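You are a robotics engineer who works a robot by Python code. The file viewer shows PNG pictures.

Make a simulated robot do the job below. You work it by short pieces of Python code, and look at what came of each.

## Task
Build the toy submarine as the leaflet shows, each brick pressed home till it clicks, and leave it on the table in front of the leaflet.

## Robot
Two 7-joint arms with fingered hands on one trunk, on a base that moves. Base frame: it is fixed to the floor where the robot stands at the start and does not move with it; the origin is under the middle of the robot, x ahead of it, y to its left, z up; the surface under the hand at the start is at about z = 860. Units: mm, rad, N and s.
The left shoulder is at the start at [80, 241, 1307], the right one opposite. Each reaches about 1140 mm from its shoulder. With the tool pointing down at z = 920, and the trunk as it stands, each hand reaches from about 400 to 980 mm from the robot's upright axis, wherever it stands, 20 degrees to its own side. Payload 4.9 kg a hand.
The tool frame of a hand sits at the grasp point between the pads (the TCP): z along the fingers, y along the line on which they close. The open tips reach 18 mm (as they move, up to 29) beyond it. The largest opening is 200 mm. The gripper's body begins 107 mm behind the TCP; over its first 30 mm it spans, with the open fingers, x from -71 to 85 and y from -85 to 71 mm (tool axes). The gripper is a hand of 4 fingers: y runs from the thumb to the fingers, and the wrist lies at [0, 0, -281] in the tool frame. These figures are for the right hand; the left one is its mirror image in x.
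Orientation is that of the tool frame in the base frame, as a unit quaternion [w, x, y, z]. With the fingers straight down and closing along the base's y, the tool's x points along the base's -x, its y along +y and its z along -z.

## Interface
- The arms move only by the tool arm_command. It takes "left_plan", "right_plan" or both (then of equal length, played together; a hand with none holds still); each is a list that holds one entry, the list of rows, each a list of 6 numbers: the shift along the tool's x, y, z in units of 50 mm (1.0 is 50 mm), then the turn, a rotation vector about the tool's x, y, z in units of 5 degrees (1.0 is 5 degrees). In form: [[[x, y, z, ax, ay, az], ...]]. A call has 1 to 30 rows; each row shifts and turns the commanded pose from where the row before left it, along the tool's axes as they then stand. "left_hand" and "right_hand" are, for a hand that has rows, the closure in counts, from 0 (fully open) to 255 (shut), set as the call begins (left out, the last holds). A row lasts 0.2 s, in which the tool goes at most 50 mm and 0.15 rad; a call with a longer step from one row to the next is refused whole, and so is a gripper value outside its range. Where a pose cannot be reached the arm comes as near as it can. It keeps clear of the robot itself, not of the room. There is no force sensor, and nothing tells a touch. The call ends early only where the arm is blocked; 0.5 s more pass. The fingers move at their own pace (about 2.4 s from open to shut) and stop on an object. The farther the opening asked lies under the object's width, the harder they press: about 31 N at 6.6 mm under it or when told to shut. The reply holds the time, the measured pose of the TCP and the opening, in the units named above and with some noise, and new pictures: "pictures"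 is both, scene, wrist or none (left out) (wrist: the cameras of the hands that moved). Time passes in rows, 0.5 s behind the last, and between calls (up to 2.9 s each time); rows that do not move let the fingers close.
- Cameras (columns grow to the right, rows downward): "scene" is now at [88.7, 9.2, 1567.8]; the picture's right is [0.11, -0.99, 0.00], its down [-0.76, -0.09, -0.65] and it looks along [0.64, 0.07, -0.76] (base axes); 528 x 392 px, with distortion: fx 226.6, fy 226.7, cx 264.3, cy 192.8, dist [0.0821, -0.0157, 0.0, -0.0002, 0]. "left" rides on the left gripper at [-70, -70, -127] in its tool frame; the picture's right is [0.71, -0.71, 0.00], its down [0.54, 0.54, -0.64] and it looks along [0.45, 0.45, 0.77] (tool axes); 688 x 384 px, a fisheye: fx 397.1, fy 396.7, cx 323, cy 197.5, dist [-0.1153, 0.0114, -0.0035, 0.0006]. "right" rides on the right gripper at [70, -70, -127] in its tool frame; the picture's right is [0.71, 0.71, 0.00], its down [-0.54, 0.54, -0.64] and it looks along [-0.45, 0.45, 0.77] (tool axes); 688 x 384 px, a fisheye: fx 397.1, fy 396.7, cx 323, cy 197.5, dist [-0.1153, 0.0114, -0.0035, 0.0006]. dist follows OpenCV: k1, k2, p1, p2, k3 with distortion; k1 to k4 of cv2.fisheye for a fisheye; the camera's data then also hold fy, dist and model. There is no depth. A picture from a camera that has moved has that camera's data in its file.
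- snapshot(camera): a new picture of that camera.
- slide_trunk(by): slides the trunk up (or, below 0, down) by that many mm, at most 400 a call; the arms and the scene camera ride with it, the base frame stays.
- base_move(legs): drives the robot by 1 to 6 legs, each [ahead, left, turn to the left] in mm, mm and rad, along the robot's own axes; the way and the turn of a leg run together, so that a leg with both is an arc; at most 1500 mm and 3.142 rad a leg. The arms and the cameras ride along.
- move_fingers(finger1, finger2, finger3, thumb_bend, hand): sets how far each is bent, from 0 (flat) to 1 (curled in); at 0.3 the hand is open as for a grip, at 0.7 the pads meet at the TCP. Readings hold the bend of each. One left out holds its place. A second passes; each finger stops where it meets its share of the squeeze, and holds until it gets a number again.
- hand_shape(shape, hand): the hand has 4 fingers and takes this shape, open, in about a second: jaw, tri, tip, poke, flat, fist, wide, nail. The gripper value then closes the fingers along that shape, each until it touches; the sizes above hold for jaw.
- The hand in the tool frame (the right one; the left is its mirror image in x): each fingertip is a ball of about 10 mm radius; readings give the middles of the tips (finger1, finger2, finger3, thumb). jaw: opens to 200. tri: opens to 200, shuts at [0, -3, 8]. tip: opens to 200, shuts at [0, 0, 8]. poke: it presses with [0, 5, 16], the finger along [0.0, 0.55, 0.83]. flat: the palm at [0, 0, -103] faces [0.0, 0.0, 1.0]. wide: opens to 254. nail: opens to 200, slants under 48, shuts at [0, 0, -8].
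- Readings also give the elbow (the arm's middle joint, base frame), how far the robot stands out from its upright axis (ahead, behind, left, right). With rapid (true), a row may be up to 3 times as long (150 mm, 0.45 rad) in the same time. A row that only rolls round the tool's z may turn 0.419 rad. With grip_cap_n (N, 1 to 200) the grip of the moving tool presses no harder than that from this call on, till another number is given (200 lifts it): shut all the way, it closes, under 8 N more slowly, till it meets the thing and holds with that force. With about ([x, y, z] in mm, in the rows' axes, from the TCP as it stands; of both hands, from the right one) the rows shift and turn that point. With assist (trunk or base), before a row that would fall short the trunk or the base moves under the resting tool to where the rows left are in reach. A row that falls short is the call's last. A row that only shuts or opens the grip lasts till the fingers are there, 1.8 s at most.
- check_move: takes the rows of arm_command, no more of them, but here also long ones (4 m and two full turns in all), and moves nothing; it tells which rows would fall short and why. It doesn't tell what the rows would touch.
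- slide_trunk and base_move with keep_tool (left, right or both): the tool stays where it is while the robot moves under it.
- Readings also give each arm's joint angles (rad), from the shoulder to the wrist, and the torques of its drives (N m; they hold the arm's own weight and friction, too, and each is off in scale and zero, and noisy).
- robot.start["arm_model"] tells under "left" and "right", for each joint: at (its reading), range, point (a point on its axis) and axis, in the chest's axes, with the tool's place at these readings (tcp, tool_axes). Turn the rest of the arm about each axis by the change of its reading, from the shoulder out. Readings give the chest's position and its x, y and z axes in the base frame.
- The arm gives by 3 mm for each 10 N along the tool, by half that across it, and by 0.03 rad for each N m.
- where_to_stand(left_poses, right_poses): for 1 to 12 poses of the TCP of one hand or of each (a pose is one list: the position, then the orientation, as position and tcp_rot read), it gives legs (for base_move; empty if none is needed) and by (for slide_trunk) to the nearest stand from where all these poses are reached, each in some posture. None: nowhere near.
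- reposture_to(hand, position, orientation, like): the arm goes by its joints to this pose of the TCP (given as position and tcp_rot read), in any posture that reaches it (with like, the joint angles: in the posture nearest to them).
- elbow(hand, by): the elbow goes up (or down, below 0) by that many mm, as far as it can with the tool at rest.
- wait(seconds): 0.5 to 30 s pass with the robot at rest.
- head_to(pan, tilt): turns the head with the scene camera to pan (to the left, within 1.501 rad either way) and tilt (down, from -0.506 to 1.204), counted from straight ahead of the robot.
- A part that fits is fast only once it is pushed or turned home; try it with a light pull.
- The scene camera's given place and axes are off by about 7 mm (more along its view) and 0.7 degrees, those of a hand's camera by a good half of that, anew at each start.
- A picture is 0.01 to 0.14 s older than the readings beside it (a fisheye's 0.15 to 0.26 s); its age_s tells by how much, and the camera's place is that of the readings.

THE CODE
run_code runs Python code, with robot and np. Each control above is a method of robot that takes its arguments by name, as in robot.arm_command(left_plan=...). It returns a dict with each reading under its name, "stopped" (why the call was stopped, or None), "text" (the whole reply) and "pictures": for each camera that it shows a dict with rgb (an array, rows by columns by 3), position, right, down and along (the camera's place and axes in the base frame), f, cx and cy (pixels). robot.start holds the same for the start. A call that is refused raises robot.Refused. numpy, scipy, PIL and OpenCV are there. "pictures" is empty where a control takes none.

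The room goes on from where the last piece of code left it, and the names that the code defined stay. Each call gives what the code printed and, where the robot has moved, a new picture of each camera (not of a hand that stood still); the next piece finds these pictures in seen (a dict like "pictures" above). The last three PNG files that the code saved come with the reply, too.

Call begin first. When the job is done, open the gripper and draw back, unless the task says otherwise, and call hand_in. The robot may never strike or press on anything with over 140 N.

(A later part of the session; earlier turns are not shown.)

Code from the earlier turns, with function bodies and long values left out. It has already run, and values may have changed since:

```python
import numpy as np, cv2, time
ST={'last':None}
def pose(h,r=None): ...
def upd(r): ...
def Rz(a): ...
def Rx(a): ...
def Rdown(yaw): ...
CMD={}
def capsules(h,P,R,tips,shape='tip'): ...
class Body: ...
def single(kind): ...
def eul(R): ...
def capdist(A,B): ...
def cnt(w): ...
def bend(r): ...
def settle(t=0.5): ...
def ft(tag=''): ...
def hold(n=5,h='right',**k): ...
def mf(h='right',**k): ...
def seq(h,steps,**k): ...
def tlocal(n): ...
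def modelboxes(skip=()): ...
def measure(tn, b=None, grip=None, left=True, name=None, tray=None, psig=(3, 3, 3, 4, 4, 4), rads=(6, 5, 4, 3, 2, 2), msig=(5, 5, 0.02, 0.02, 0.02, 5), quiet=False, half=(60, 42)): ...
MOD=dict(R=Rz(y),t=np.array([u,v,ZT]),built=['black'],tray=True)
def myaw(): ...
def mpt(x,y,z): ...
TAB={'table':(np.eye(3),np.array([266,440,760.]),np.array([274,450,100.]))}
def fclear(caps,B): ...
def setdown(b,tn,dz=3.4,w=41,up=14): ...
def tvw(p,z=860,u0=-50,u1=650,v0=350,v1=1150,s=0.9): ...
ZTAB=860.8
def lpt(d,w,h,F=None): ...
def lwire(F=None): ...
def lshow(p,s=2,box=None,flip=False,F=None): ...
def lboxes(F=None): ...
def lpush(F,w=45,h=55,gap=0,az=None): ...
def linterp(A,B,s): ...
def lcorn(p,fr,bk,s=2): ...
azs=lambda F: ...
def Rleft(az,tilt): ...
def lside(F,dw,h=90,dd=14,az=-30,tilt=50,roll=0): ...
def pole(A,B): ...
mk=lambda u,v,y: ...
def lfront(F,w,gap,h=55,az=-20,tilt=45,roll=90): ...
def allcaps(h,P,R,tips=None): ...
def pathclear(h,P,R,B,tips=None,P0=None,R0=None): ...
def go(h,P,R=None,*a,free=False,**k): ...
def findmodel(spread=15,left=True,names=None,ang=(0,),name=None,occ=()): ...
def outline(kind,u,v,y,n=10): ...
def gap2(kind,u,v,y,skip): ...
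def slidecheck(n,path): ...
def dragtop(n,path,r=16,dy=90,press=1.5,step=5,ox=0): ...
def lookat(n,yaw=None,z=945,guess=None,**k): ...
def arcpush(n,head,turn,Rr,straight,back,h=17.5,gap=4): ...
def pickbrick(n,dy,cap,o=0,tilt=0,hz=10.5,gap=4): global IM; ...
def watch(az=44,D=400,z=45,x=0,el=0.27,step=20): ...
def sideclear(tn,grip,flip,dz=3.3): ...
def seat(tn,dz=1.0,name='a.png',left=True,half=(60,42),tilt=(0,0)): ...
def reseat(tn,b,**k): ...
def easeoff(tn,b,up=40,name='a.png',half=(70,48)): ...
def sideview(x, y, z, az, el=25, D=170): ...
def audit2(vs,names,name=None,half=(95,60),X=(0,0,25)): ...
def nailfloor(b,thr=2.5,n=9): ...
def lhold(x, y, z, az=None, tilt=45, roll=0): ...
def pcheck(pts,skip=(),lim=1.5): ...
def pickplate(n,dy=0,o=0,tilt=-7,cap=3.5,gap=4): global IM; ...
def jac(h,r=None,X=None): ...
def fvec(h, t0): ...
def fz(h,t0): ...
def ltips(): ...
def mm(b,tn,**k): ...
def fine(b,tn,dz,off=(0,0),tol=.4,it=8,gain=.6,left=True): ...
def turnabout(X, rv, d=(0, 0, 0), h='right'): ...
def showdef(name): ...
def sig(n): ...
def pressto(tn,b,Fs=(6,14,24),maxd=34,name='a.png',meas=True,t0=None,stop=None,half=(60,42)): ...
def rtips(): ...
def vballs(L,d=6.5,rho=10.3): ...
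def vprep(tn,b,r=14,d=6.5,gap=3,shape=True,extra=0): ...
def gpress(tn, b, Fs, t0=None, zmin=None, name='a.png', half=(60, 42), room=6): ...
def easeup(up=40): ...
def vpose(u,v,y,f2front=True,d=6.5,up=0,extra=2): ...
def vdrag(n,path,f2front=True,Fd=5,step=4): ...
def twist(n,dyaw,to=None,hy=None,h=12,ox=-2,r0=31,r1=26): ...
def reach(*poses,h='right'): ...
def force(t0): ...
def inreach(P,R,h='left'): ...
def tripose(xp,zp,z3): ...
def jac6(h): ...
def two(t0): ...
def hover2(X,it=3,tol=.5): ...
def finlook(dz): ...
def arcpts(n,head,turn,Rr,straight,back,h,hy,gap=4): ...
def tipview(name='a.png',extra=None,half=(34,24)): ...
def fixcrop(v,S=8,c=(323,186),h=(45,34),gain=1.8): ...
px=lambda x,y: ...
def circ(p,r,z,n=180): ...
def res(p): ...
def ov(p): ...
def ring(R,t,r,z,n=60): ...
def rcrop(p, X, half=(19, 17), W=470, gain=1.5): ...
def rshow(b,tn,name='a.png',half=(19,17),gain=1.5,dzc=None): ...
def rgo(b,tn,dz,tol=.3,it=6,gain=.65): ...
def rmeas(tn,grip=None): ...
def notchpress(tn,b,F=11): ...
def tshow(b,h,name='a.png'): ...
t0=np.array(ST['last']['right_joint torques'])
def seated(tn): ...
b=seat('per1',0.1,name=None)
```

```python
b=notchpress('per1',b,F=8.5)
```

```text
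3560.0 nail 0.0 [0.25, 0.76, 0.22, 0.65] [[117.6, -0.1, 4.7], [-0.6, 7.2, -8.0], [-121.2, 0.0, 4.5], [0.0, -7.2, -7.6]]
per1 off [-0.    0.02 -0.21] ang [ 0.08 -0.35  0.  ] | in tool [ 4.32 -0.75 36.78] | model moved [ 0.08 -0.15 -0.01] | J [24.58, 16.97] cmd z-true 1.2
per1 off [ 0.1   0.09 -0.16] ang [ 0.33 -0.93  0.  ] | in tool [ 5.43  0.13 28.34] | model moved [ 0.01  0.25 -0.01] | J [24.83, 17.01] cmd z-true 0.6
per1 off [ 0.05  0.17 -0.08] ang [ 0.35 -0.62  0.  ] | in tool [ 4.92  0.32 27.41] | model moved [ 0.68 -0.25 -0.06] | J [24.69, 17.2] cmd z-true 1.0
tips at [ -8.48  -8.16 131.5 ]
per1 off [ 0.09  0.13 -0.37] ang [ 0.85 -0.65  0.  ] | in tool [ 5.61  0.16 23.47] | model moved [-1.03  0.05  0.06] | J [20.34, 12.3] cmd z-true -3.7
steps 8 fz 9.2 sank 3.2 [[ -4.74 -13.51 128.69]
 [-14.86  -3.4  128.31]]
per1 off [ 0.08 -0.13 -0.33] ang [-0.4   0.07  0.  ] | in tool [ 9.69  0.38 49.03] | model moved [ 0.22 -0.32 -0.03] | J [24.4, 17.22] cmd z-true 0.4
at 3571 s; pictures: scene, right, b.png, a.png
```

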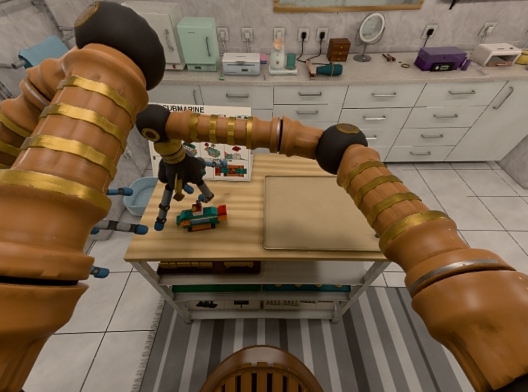

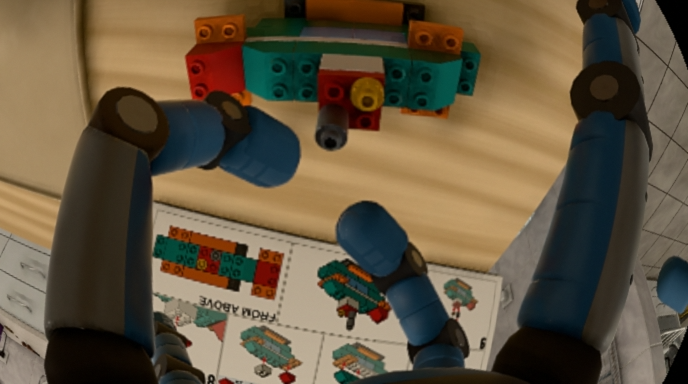

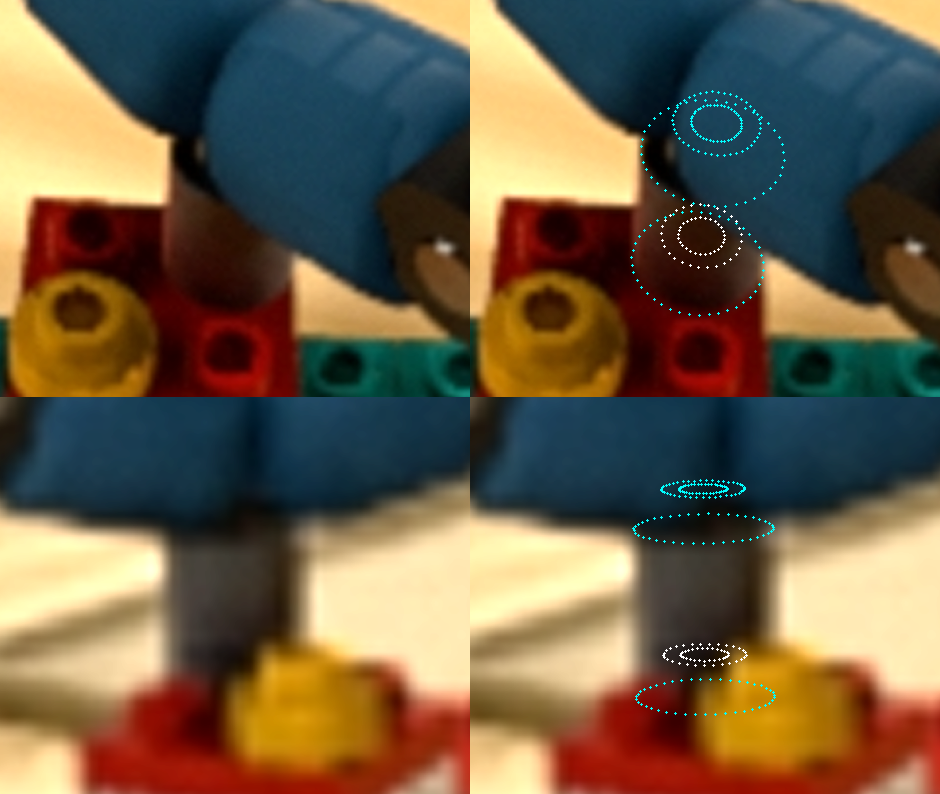

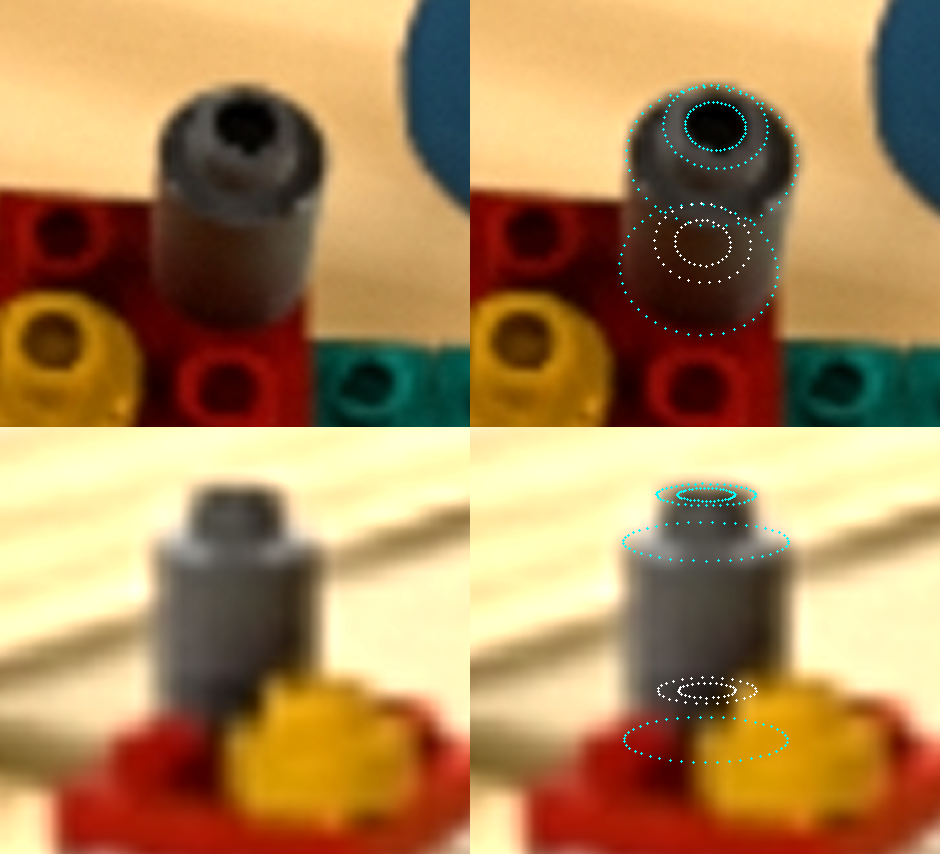

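```python
MOD['built'].append('per1')
go('right',CMD['right'][0]+[0,0,35],quiet=True,step=20)
go('right',mpt(0,0,185),Rdown(myaw()-90),quiet=True,step=20)
hold(1,grip_cap_n=200); upd(robot.hand_shape(shape='tip',hand='right')); ST['slant']=False
mf(finger1=0,finger3=0,finger2=bend(32),thumb_bend=bend(32)); settle(2); ST['push']=32; ft()
tips=np.array(ST['last']['right_fingertips']); c=(tips[1]+tips[3])/2; R=Rdown(myaw()-90)
print(fclear(capsules('right',mpt(0,0,88)-R@c,R,tips),modelboxes()))
print(MOD['t'],myaw(),pathclear('right',np.array([178,692,955.]),Rdown(0),lboxes()))
go('right',mpt(0,0,135)-R@c+ST['off'],R,quiet=True,step=15); settle()
hover2((0,0,122),it=2)
```

```text
3578.1 fingers 128.7 [0.1, 0.61, 0.0, 0.61] [[139.3, 0.0, -9.5], [0.5, 32.3, 9.3], [-152.5, 0.1, -20.4], [-0.7, -31.9, 7.9]]
[(84.4, 'Mlamp'), (0.5, 'MslF'), (76.9, 'Mper1'), (1.8, 'Mtop')]
[131.89 658.77 860.8 ] 99.9590684485848 (69.5, 'leaflet', 'f3')
model moved [0.37 0.88 0.01] hand [ 133.1   658.73 1003.96]
model moved [ 0.41  0.2  -0.05] hand [132.62 660.88 991.45]
model moved [-0.36 -0.79  0.02] hand [132.3  658.87 991.01]
[[  32.01    0.89  120.79]
 [   0.95 -152.19  151.33]
 [ -32.18   -0.74  122.44]]
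at 3582 s; pictures: scene, right
```

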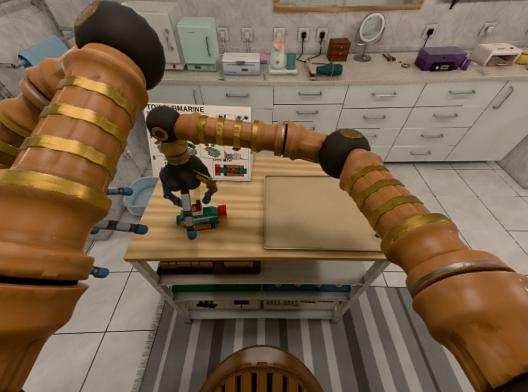

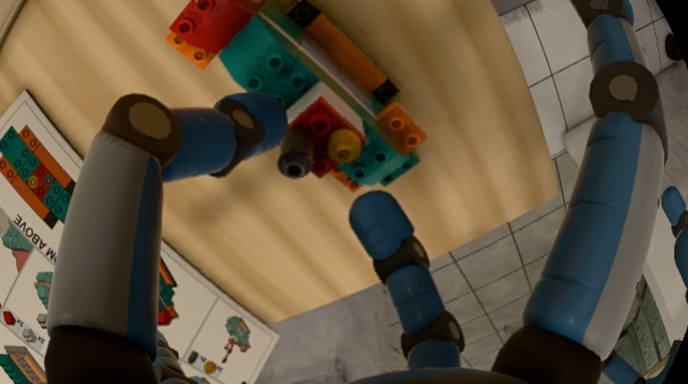

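```python
go('right',CMD['right'][0]-[0,0,33],quiet=True,step=6); settle()
hover2((0,0,86.5),it=1,tol=.8)
t0=np.array(ST['last']['right_joint torques']); ST['t0']=t0
for i in range(9):
    seq('right',[[0,0,-1.]]); F=fz('right',t0)
    if F>3.5: break
print(i,F); assert F>2
P0,R0=CMD['right']; M0=MOD['t'].copy(); y0=myaw(); tgt=np.array([172,686,ZTAB]); dyaw=-8
for s in (1/3,2/3,1):
    D=Rz(dyaw*s); Mt=M0+(tgt-M0)*s
    go('right',Mt+D@(P0-M0),D@R0,step=2.5,astep=.02,quiet=True); settle()
    MOD['t']=Mt.copy(); MOD['R']=Rz(y0+dyaw*s)
    measure('per1',quiet=True,mrads=(12,9,6,4,3,2),name='a.png',half=(110,80)); print(rtips()[[1,3]],'fz %.1f'%fz('right',t0))
    if np.abs(rtips()[[1,3],1]).max()>6: print('slipping'); break
```

```text
model moved [-0.62  0.52  0.02] hand [131.45 658.82 957.9 ]
model moved [ 0.4  -0.36 -0.05] hand [132.   659.11 955.42]
[[  32.11    0.88   85.15]
 [   1.06 -152.17  115.8 ]
 [ -32.07   -0.72   86.9 ]]
6 4.484827264023228
model moved [-0.64 -3.22  0.87] hand [144.23 666.8  951.95]
[[ 36.39  -9.07  84.52]
 [-31.62   0.66  82.95]] fz 4.1
slipping
at 3592 s; pictures: scene, right, a.png
```

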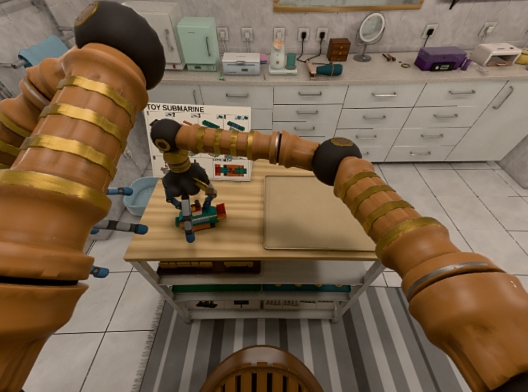

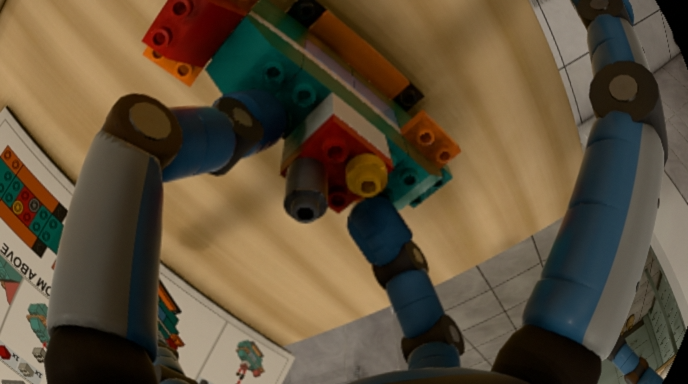

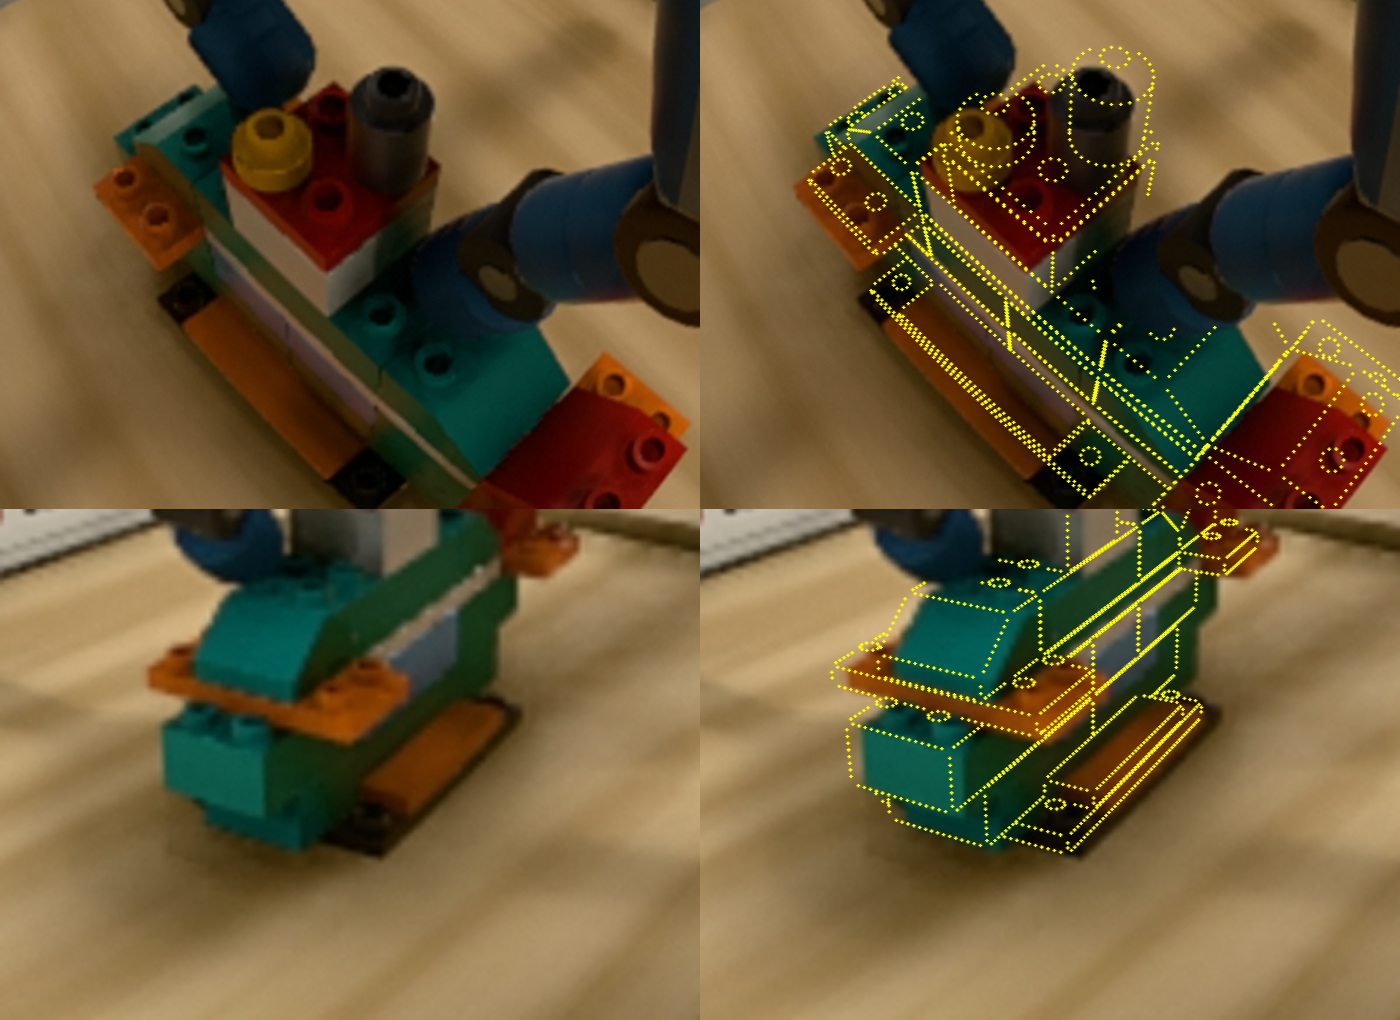

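```python
seq('right',[[0,0,1.5]]*3+[[0,0,3]]*2); settle(); ft()
seq('right',[[0,0,8]]*6); settle()
MOD['t']=M0+[5,3,0]; MOD['R']=Rz(y0)
vs=findmodel(spread=7,ang=(0,-3),name='a.png')
```

```text
3593.6 fingers 129.6 [0.1, 0.61, 0.0, 0.63] [[139.3, 0.0, -9.5], [-0.1, 32.3, 8.2], [-152.5, 0.1, -20.4], [-1.1, -34.0, 11.5]]
model scores [46, 46, 24, 22] final 53 moved [-6.26 -1.29] at [130.83 660.92 860.79] yaw 106.0
at 3596 s; pictures: scene, right, a.png
```

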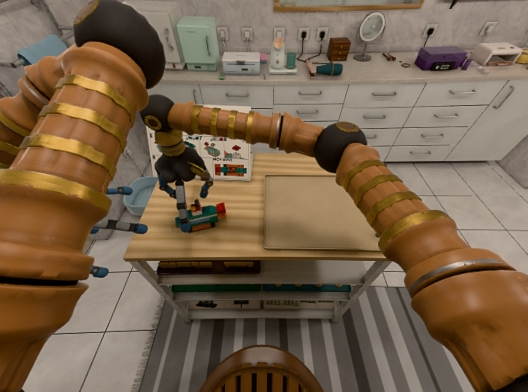

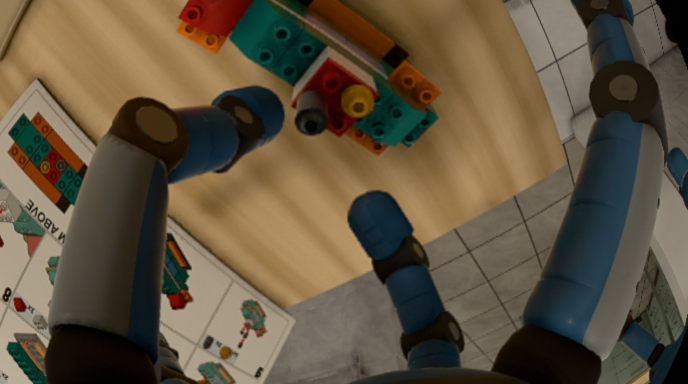

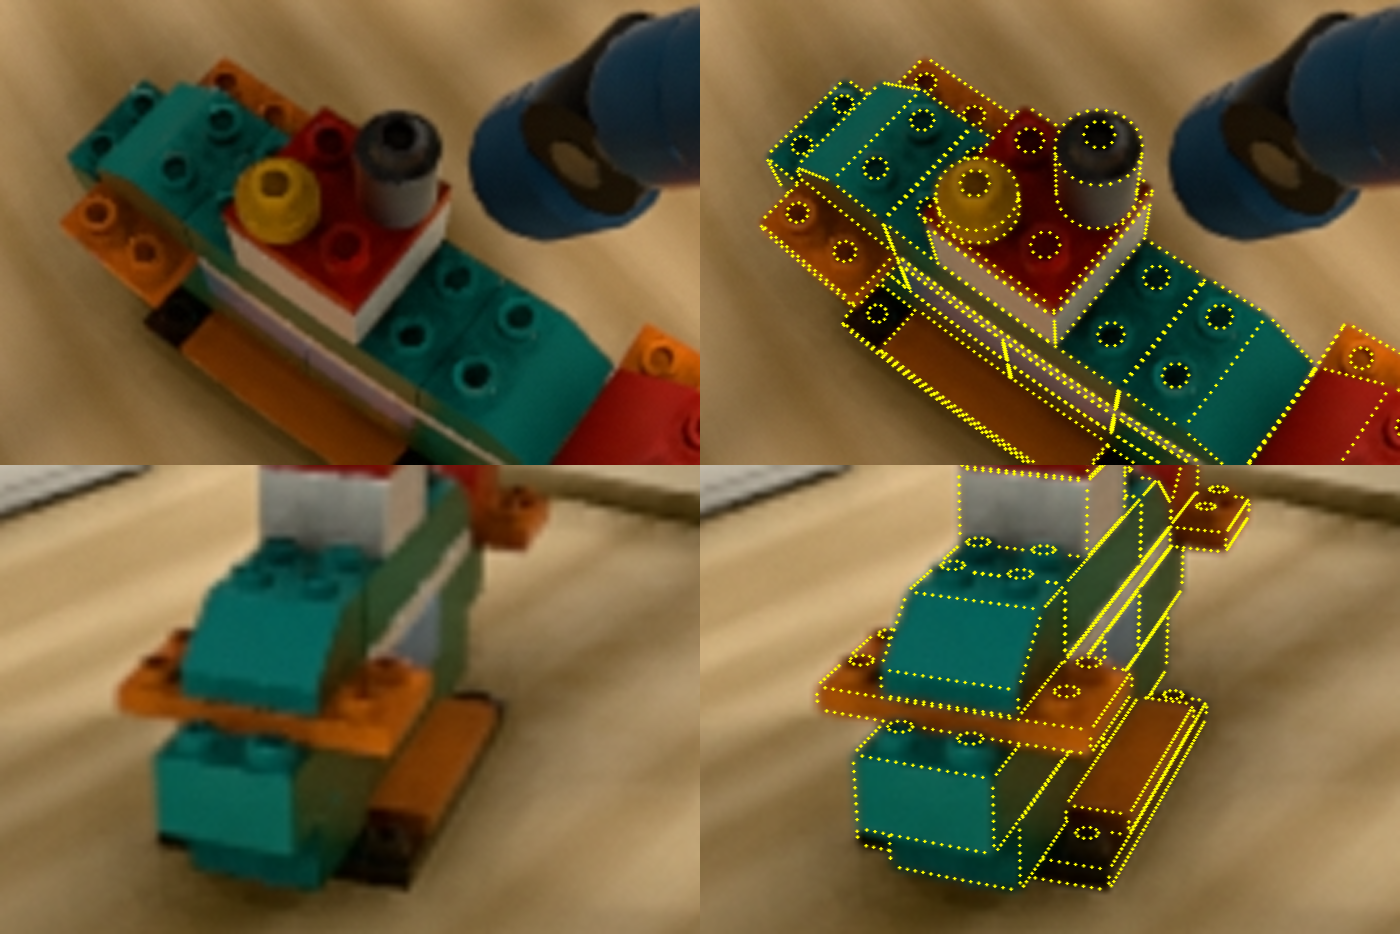

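```python
seq('right',[[0,0,12]]*3)
mf(finger1=0,finger3=0,finger2=bend(11),thumb_bend=bend(11)); settle(1.5); ST['push']=11; ft()
tips=np.array(ST['last']['right_fingertips']); c=(tips[1]+tips[3])/2
def sidepose(x,y,z,lean):
    R=MOD['R']@Rx(-lean)@Rdown(-90); return mpt(x,y,z)-R@c,R
for lean in (10,12,14):
  for x in (-7,):
    P,R=sidepose(x,29,29,lean); C=capsules('right',P,R,tips)
    print(lean,x,fclear(C,modelboxes()),fclear(C,TAB),np.round((P+R@[0,0,-107]-MOD['t'])@MOD['R']))
print(np.round((P+tips@R.T-MOD['t'])@MOD['R']))
print(capdist(allcaps('right',P,R),allcaps('left',*pose('left'))),inreach(P,R,'right'))
```

```text
3599.5 fingers 125.5 [0.1, 0.69, 0.0, 0.69] [[139.3, 0.0, -9.5], [0.0, 12.2, 8.0], [-152.5, 0.1, -20.4], [0.2, -12.2, 8.1]]
10 -7 [(95.1, 'Mtop'), (-4.6, 'MorF'), (10.6, 'Mper1'), (1.3, 'MblueR')] [(19.6, 'table'), (17.9, 'table'), (72.3, 'table'), (17.7, 'table')] [ -7.  49. 142.]
12 -7 [(96.7, 'Mtop'), (-4.3, 'MorF'), (9.8, 'Mper1'), (1.3, 'MblueR')] [(16.1, 'table'), (17.9, 'table'), (77.4, 'table'), (17.7, 'table')] [ -7.  53. 142.]
14 -7 [(98.3, 'Mtop'), (-3.9, 'MorF'), (9.6, 'Mper1'), (1.3, 'MblueR')] [(12.8, 'table'), (17.9, 'table'), (82.3, 'table'), (17.7, 'table')] [ -7.  57. 141.]
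[[  -7.  168.   12.]
 [   5.   29.   29.]
 [  -7. -112.   94.]
 [ -19.   29.   29.]]
69.83485748543524 True
at 3599 s; pictures: scene, right
```

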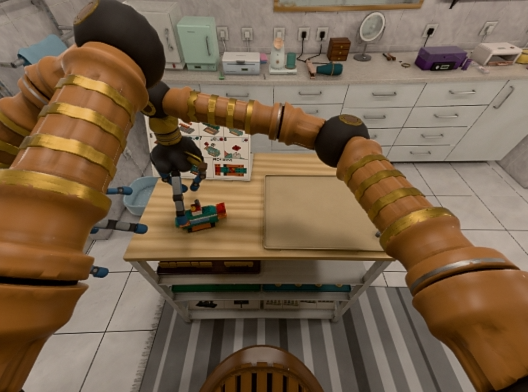

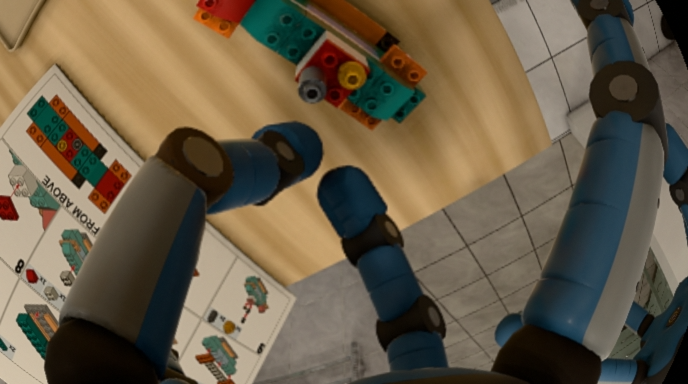

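```python
for lean,x,z in ((14,-11,36),(16,-11,38),(16,-12,40),(18,-11,42)):
    for y in (27,36):
        P,R=sidepose(x,y,z,lean); C=capsules('right',P,R,tips)
        print(lean,x,z,y,fclear(C,modelboxes()),fclear(C,TAB)[0],fclear(C,{k:v for k,v in modelboxes().items() if k in('MorF','Mlamp','Mlid','Mtower','MorR')}))
print(list(modelboxes()))
```

```text
14 -11 36 27 [(99, ''), (-0.9, 'MblueF'), (16.5, 'Mper1'), (-0.7, 'MblueR')] (15.0, 'table') [(99, ''), (2.3, 'MorF'), (32.6, 'Mlid'), (10.0, 'MorR')]
14 -11 36 36 [(99, ''), (6.0, 'MorF'), (11.7, 'Mper1'), (8.3, 'MblueR')] (21.4, 'table') [(99, ''), (6.0, 'MorF'), (27.8, 'Mlid'), (13.0, 'MorR')]
16 -11 38 27 [(99, ''), (-0.9, 'MblueF'), (17.9, 'Mper1'), (-0.7, 'MblueR')] (12.5, 'table') [(99, ''), (3.6, 'MorF'), (34.6, 'Mlid'), (11.2, 'MorR')]
16 -11 38 36 [(99, ''), (7.2, 'MorF'), (13.4, 'Mper1'), (8.3, 'MblueR')] (19.3, 'table') [(99, ''), (7.2, 'MorF'), (30.1, 'Mlid'), (14.4, 'MorR')]
16 -12 40 27 [(99, ''), (-0.9, 'MblueR'), (19.7, 'Mper1'), (-0.7, 'MblueR')] (13.8, 'table') [(99, ''), (5.5, 'MorF'), (36.3, 'Mlid'), (11.7, 'MorR')]
16 -12 40 36 [(99, ''), (8.1, 'MblueR'), (15.2, 'Mper1'), (8.3, 'MblueR')] (20.2, 'table') [(99, ''), (8.7, 'MorF'), (31.7, 'Mlid'), (14.5, 'MorR')]
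18 -11 42 27 [(99, ''), (-0.9, 'MblueF'), (21.3, 'Mper1'), (-0.7, 'MblueR')] (11.4, 'table') [(99, ''), (5.9, 'MorF'), (38.2, 'Mlid'), (13.6, 'MorR')]
18 -11 42 36 [(99, ''), (8.1, 'MblueF'), (17.0, 'Mper1'), (8.3, 'MblueR')] (18.1, 'table') [(99, ''), (9.3, 'MorF'), (34.0, 'Mlid'), (16.6, 'MorR')]
['Mblack', 'MtileR', 'MtileL', 'MhullR', 'MhullF', 'MblueR', 'MblueF', 'Mt23F', 'Mt23R', 'MorF', 'MorR', 'Mdeck', 'Mtop', 'MslF', 'MslR', 'Mfin', 'Mtower', 'Mlid', 'Mlamp', 'Mper1']
at 3599 s; pictures: none, as the robot has not moved
```

```python
P,R=sidepose(-11,38,135,16); go('right',P+ST['off'],R,quiet=True,step=15,astep=.08); settle()
hover2((-11,38,110),it=1)
go('right',CMD['right'][0]-[0,0,45],quiet=True,step=8); settle()
hover2((-11,36,60),it=1,tol=1)
go('right',CMD['right'][0]-[0,0,18],quiet=True,step=5); settle()
hover2((-11,33,38),it=2,tol=1)
```

```text
model moved [-0.45 -0.07  0.05] hand [  95.64  639.26 1003.02]
model moved [ 0.57 -0.32 -0.05] hand [ 95.91 638.54 978.01]
[[   0.69   37.59  109.46]
 [ -10.24 -101.11  179.11]
 [ -23.71   37.61  109.42]]
model moved [-0.5   0.13 -0.12] hand [ 95.61 638.27 932.98]
model moved [-0.39 -0.17  0.04] hand [ 96.1  639.53 929.66]
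[[   1.33   36.28   61.12]
 [  -9.51 -102.59  130.44]
 [ -23.07   36.27   61.06]]
model moved [ 0.52  0.76 -0.03] hand [ 97.33 639.89 911.44]
model moved [ 0.29 -0.19  0.04] hand [ 99.98 640.94 906.36]
[[   1.31   33.11   37.81]
 [  -9.38 -105.75  107.19]
 [ -23.09   33.08   37.77]]
at 3609 s; pictures: scene, right
```

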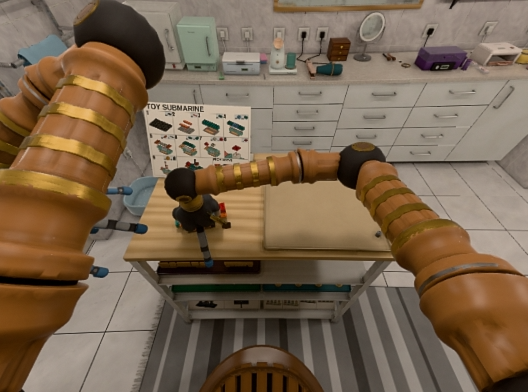

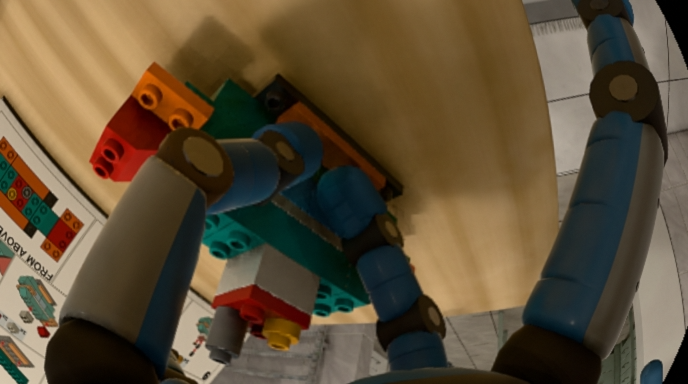

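```python
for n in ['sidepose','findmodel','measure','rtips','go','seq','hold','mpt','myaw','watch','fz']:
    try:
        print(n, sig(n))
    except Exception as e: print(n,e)
showdef('sidepose')
print(MOD['t'], myaw())
r=robot.snapshot(camera='left'); r2=robot.snapshot(camera='right'); r3=robot.snapshot(camera='scene')
from PIL import Image
Image.fromarray(r['pictures']['left']['rgb']).save('l.png');Image.fromarray(r2['pictures']['right']['rgb']).save('r.png');Image.fromarray(r3['pictures']['scene']['rgb']).resize((1056,784)).save('s.png')
print(r3['text'][:1500])
```

```text
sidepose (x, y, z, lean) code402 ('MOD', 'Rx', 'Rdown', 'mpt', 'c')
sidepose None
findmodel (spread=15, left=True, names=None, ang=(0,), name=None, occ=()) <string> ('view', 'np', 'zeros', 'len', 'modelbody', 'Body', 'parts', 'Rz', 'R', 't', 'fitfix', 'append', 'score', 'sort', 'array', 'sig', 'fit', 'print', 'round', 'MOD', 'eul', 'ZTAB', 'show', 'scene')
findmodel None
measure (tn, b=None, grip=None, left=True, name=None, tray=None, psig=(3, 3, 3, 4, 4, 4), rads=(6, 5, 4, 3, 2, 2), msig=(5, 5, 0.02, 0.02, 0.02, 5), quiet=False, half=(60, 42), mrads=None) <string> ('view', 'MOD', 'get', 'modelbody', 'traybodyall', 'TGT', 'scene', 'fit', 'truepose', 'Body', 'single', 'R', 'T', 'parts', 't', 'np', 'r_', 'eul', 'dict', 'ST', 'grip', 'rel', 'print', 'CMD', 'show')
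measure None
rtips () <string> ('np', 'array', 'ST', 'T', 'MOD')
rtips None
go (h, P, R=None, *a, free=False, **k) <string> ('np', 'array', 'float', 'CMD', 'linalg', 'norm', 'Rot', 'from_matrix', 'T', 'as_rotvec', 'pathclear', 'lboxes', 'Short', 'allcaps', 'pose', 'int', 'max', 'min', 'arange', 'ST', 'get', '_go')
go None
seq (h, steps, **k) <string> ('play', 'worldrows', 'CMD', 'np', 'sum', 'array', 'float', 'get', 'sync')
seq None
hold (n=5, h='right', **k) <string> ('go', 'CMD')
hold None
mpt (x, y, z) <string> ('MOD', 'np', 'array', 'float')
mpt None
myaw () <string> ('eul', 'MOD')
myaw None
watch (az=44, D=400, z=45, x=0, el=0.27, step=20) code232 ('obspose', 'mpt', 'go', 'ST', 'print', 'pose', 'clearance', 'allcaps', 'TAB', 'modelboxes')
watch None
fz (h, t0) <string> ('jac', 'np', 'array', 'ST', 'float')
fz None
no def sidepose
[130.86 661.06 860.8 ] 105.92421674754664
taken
at 3609 s; pictures: l.png, r.png, s.png
```

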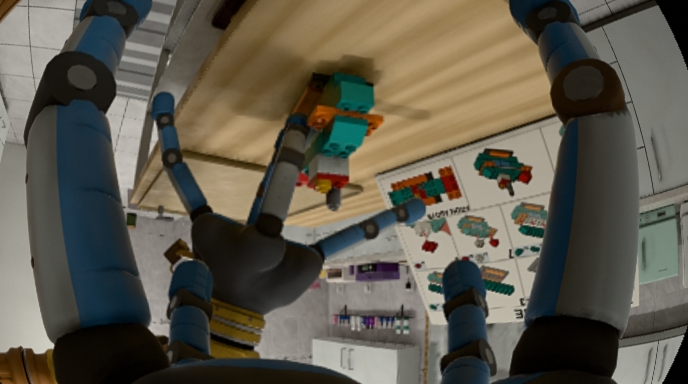

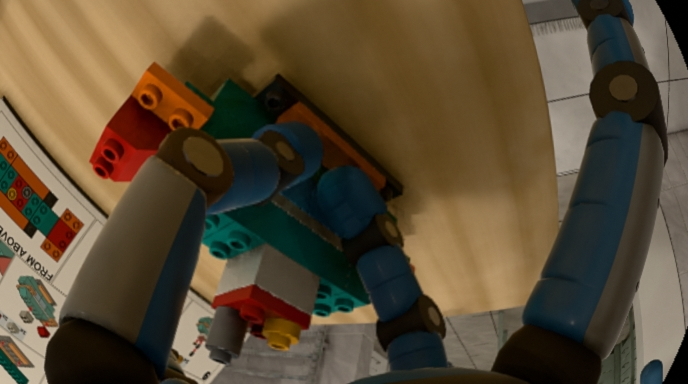

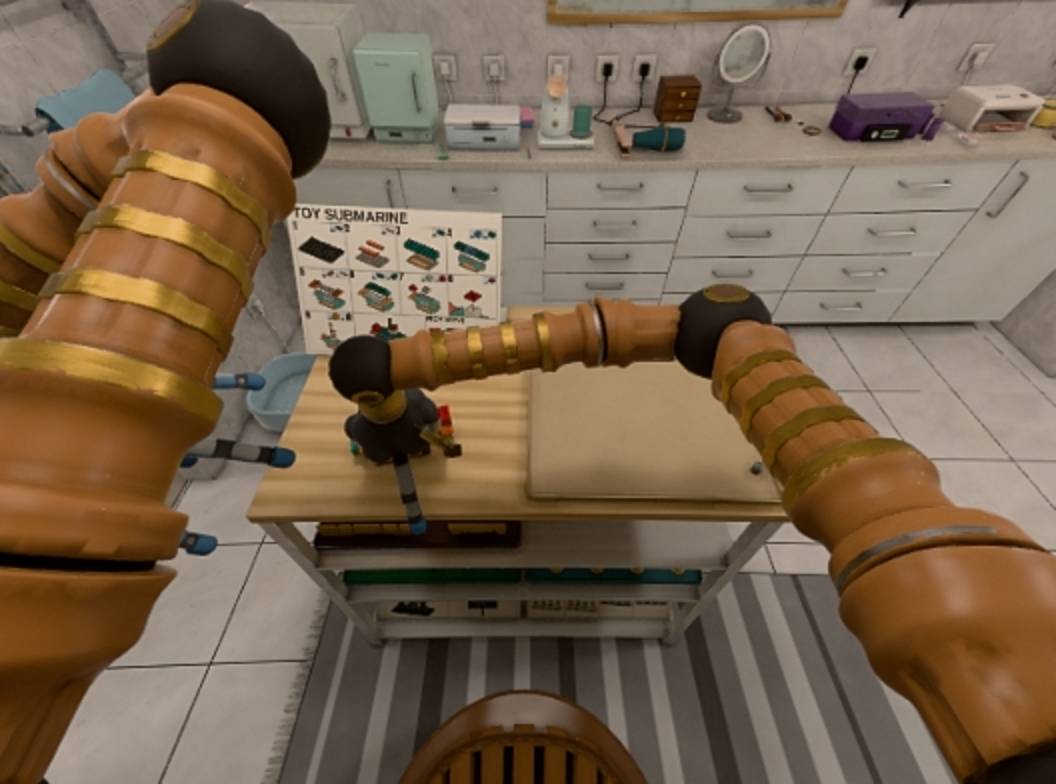

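```python
for n in ['seq','rtips','measure','findmodel','fz','force','seat','notchpress','carry','rgo','rmeas','rshow']:
    try: showdef(n)
    except Exception as e: print(n,e)
print(rtips())
print(CMD['right'][0], eul(CMD['right'][1]))
```

```text
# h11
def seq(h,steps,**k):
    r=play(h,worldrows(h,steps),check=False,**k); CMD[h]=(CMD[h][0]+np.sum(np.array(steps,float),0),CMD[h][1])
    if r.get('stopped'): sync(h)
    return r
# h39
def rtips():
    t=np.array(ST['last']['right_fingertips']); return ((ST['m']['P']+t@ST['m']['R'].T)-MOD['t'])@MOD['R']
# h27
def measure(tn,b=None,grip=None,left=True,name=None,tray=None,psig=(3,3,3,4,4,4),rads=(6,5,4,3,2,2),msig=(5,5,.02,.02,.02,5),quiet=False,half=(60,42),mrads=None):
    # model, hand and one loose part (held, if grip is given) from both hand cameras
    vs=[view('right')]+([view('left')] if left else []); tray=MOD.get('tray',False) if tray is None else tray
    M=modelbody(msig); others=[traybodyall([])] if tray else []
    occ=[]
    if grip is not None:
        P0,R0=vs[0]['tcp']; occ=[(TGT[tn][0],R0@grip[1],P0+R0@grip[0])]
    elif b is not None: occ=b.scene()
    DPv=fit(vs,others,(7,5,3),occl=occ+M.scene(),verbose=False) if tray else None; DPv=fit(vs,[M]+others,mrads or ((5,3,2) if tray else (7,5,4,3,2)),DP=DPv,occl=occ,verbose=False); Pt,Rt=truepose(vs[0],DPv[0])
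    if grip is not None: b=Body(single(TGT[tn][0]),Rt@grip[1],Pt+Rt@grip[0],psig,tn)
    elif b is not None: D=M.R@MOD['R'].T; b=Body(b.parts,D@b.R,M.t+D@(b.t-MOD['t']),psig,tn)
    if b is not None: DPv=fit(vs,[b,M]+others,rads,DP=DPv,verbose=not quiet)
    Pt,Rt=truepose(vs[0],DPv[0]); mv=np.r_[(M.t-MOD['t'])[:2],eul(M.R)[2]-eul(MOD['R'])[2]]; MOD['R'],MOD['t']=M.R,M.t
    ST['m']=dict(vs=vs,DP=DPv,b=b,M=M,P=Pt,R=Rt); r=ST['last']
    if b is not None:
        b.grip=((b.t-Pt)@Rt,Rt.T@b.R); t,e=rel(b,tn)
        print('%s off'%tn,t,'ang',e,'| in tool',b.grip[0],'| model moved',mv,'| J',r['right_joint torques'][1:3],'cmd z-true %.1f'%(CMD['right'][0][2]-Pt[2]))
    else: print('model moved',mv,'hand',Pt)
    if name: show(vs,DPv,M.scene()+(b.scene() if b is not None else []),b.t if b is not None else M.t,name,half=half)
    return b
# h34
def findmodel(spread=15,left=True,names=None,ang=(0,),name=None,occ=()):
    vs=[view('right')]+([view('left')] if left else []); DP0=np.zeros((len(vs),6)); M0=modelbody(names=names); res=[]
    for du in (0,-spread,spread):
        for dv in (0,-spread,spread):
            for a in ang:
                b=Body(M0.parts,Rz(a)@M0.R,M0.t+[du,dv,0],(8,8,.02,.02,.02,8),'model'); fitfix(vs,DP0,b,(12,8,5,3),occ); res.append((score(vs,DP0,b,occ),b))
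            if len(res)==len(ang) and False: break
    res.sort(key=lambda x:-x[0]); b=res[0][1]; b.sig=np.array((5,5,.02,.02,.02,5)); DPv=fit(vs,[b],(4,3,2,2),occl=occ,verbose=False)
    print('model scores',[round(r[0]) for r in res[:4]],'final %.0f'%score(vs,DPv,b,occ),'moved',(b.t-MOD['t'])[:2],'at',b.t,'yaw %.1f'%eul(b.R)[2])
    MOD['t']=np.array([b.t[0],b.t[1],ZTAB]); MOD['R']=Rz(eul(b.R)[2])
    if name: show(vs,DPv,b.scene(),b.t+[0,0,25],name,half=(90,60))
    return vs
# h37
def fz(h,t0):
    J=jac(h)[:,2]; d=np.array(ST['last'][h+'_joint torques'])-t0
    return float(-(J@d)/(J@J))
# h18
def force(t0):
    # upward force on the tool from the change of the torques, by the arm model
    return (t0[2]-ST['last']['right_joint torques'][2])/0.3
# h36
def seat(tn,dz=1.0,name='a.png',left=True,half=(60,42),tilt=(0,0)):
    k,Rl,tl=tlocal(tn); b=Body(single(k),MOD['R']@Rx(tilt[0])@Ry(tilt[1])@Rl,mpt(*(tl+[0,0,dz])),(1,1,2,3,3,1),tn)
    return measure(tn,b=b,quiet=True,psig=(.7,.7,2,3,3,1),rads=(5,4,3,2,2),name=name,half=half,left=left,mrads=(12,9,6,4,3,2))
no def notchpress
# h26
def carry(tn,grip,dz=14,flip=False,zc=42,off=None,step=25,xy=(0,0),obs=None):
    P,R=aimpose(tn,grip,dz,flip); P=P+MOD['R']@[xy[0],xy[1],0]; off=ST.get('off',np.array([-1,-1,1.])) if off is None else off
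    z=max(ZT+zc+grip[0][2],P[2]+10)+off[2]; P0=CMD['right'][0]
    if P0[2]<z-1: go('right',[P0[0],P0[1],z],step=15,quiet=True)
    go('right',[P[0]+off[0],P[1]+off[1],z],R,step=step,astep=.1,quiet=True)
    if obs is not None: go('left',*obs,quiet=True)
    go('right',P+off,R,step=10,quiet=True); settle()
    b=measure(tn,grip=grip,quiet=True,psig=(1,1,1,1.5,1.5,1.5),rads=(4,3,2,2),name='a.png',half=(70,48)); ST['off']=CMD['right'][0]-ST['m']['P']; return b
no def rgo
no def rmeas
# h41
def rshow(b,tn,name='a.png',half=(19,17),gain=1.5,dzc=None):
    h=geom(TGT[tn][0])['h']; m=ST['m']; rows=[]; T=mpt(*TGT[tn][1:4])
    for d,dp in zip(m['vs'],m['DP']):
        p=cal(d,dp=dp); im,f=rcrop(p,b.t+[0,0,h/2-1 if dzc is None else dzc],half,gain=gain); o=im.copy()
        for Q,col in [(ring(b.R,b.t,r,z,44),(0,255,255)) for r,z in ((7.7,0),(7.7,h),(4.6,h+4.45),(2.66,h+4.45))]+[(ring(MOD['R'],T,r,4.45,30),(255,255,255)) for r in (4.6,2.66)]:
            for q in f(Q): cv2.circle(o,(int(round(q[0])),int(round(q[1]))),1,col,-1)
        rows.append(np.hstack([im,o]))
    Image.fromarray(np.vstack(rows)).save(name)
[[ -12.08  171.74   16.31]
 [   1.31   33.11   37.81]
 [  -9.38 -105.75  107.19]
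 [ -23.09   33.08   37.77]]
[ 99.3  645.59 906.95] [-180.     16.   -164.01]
at 3609 s; pictures: none, as the robot has not moved
```

```python
d=-MOD['R'][:,1]
r=seq('right',[d*2.6]*5); settle()
MOD['t']=MOD['t']+d*5
measure('per1',quiet=True,mrads=(12,9,6,4,3,2),name='a.png',msig=(5,5,4,4,4,5),half=(90,70))
print(MOD['t'],eul(MOD['R'])); print(rtips())
```

```text
model moved [-2.   -0.06  0.86] hand [111.21 644.91 906.94]
[133.67 662.37 861.28] [  0.08   0.05 106.78]
[[  -9.58  163.12   16.32]
 [   1.88   24.33   37.88]
 [ -10.76 -114.34  107.3 ]
 [ -22.52   24.64   37.83]]
at 3611 s; pictures: scene, right, a.png
```

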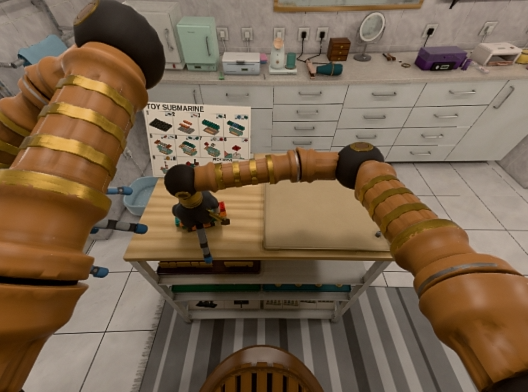

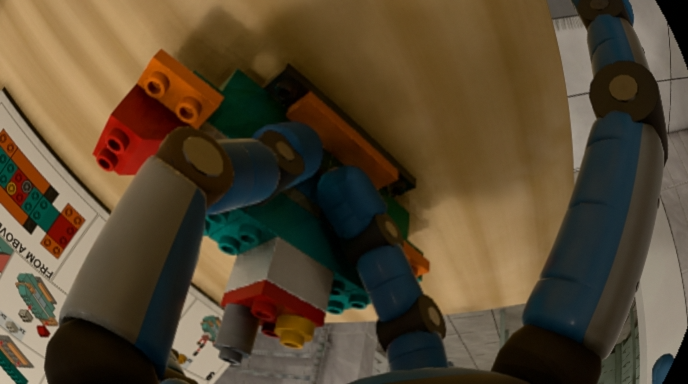

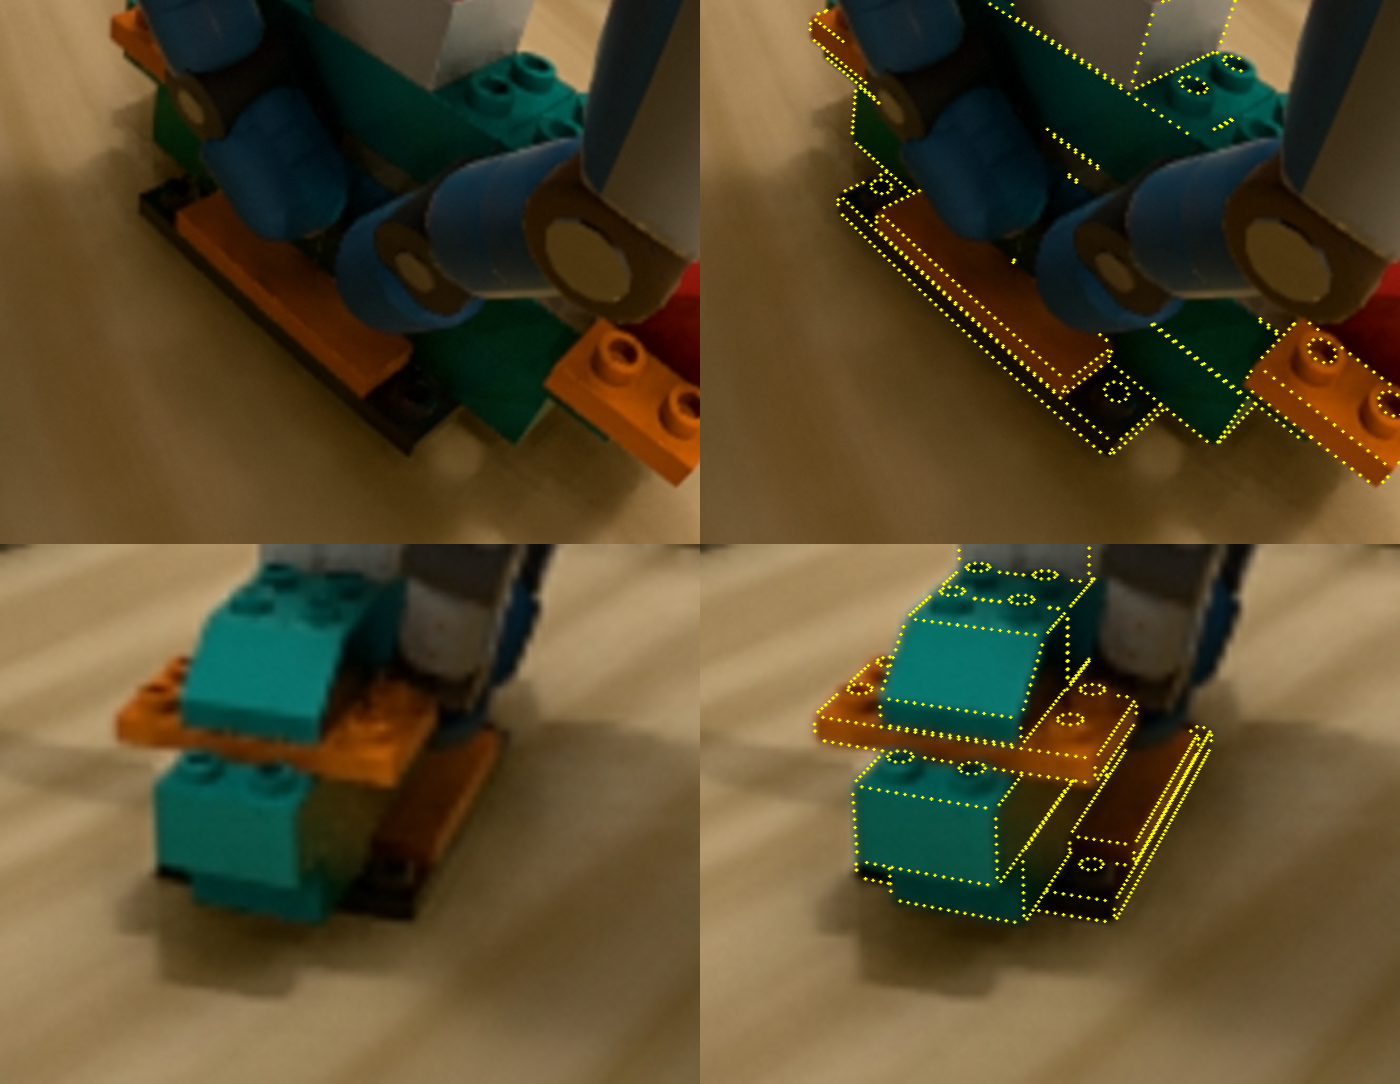

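```python
def flat(): MOD['t']=np.array([MOD['t'][0],MOD['t'][1],ZTAB]); MOD['R']=Rz(eul(MOD['R'])[2])
flat()
r=seq('right',[d*2.5]*6); settle()
MOD['t']=MOD['t']+d*15
measure('per1',quiet=True,mrads=(12,9,6,4,3,2),name='a.png',msig=(5,5,4,4,4,5),half=(90,70))
print(MOD['t'],eul(MOD['R'])); print(rtips())
```

```text
model moved [0.16 0.24 0.44] hand [126.12 649.2  906.22]
[148.26 666.73 860.87] [  0.14  -0.01 107.22]
[[  -8.42  162.95   15.99]
 [   1.95   24.07   37.54]
 [ -11.74 -114.5   106.97]
 [ -22.45   24.57   37.51]]
at 3613 s; pictures: scene, right, a.png
```

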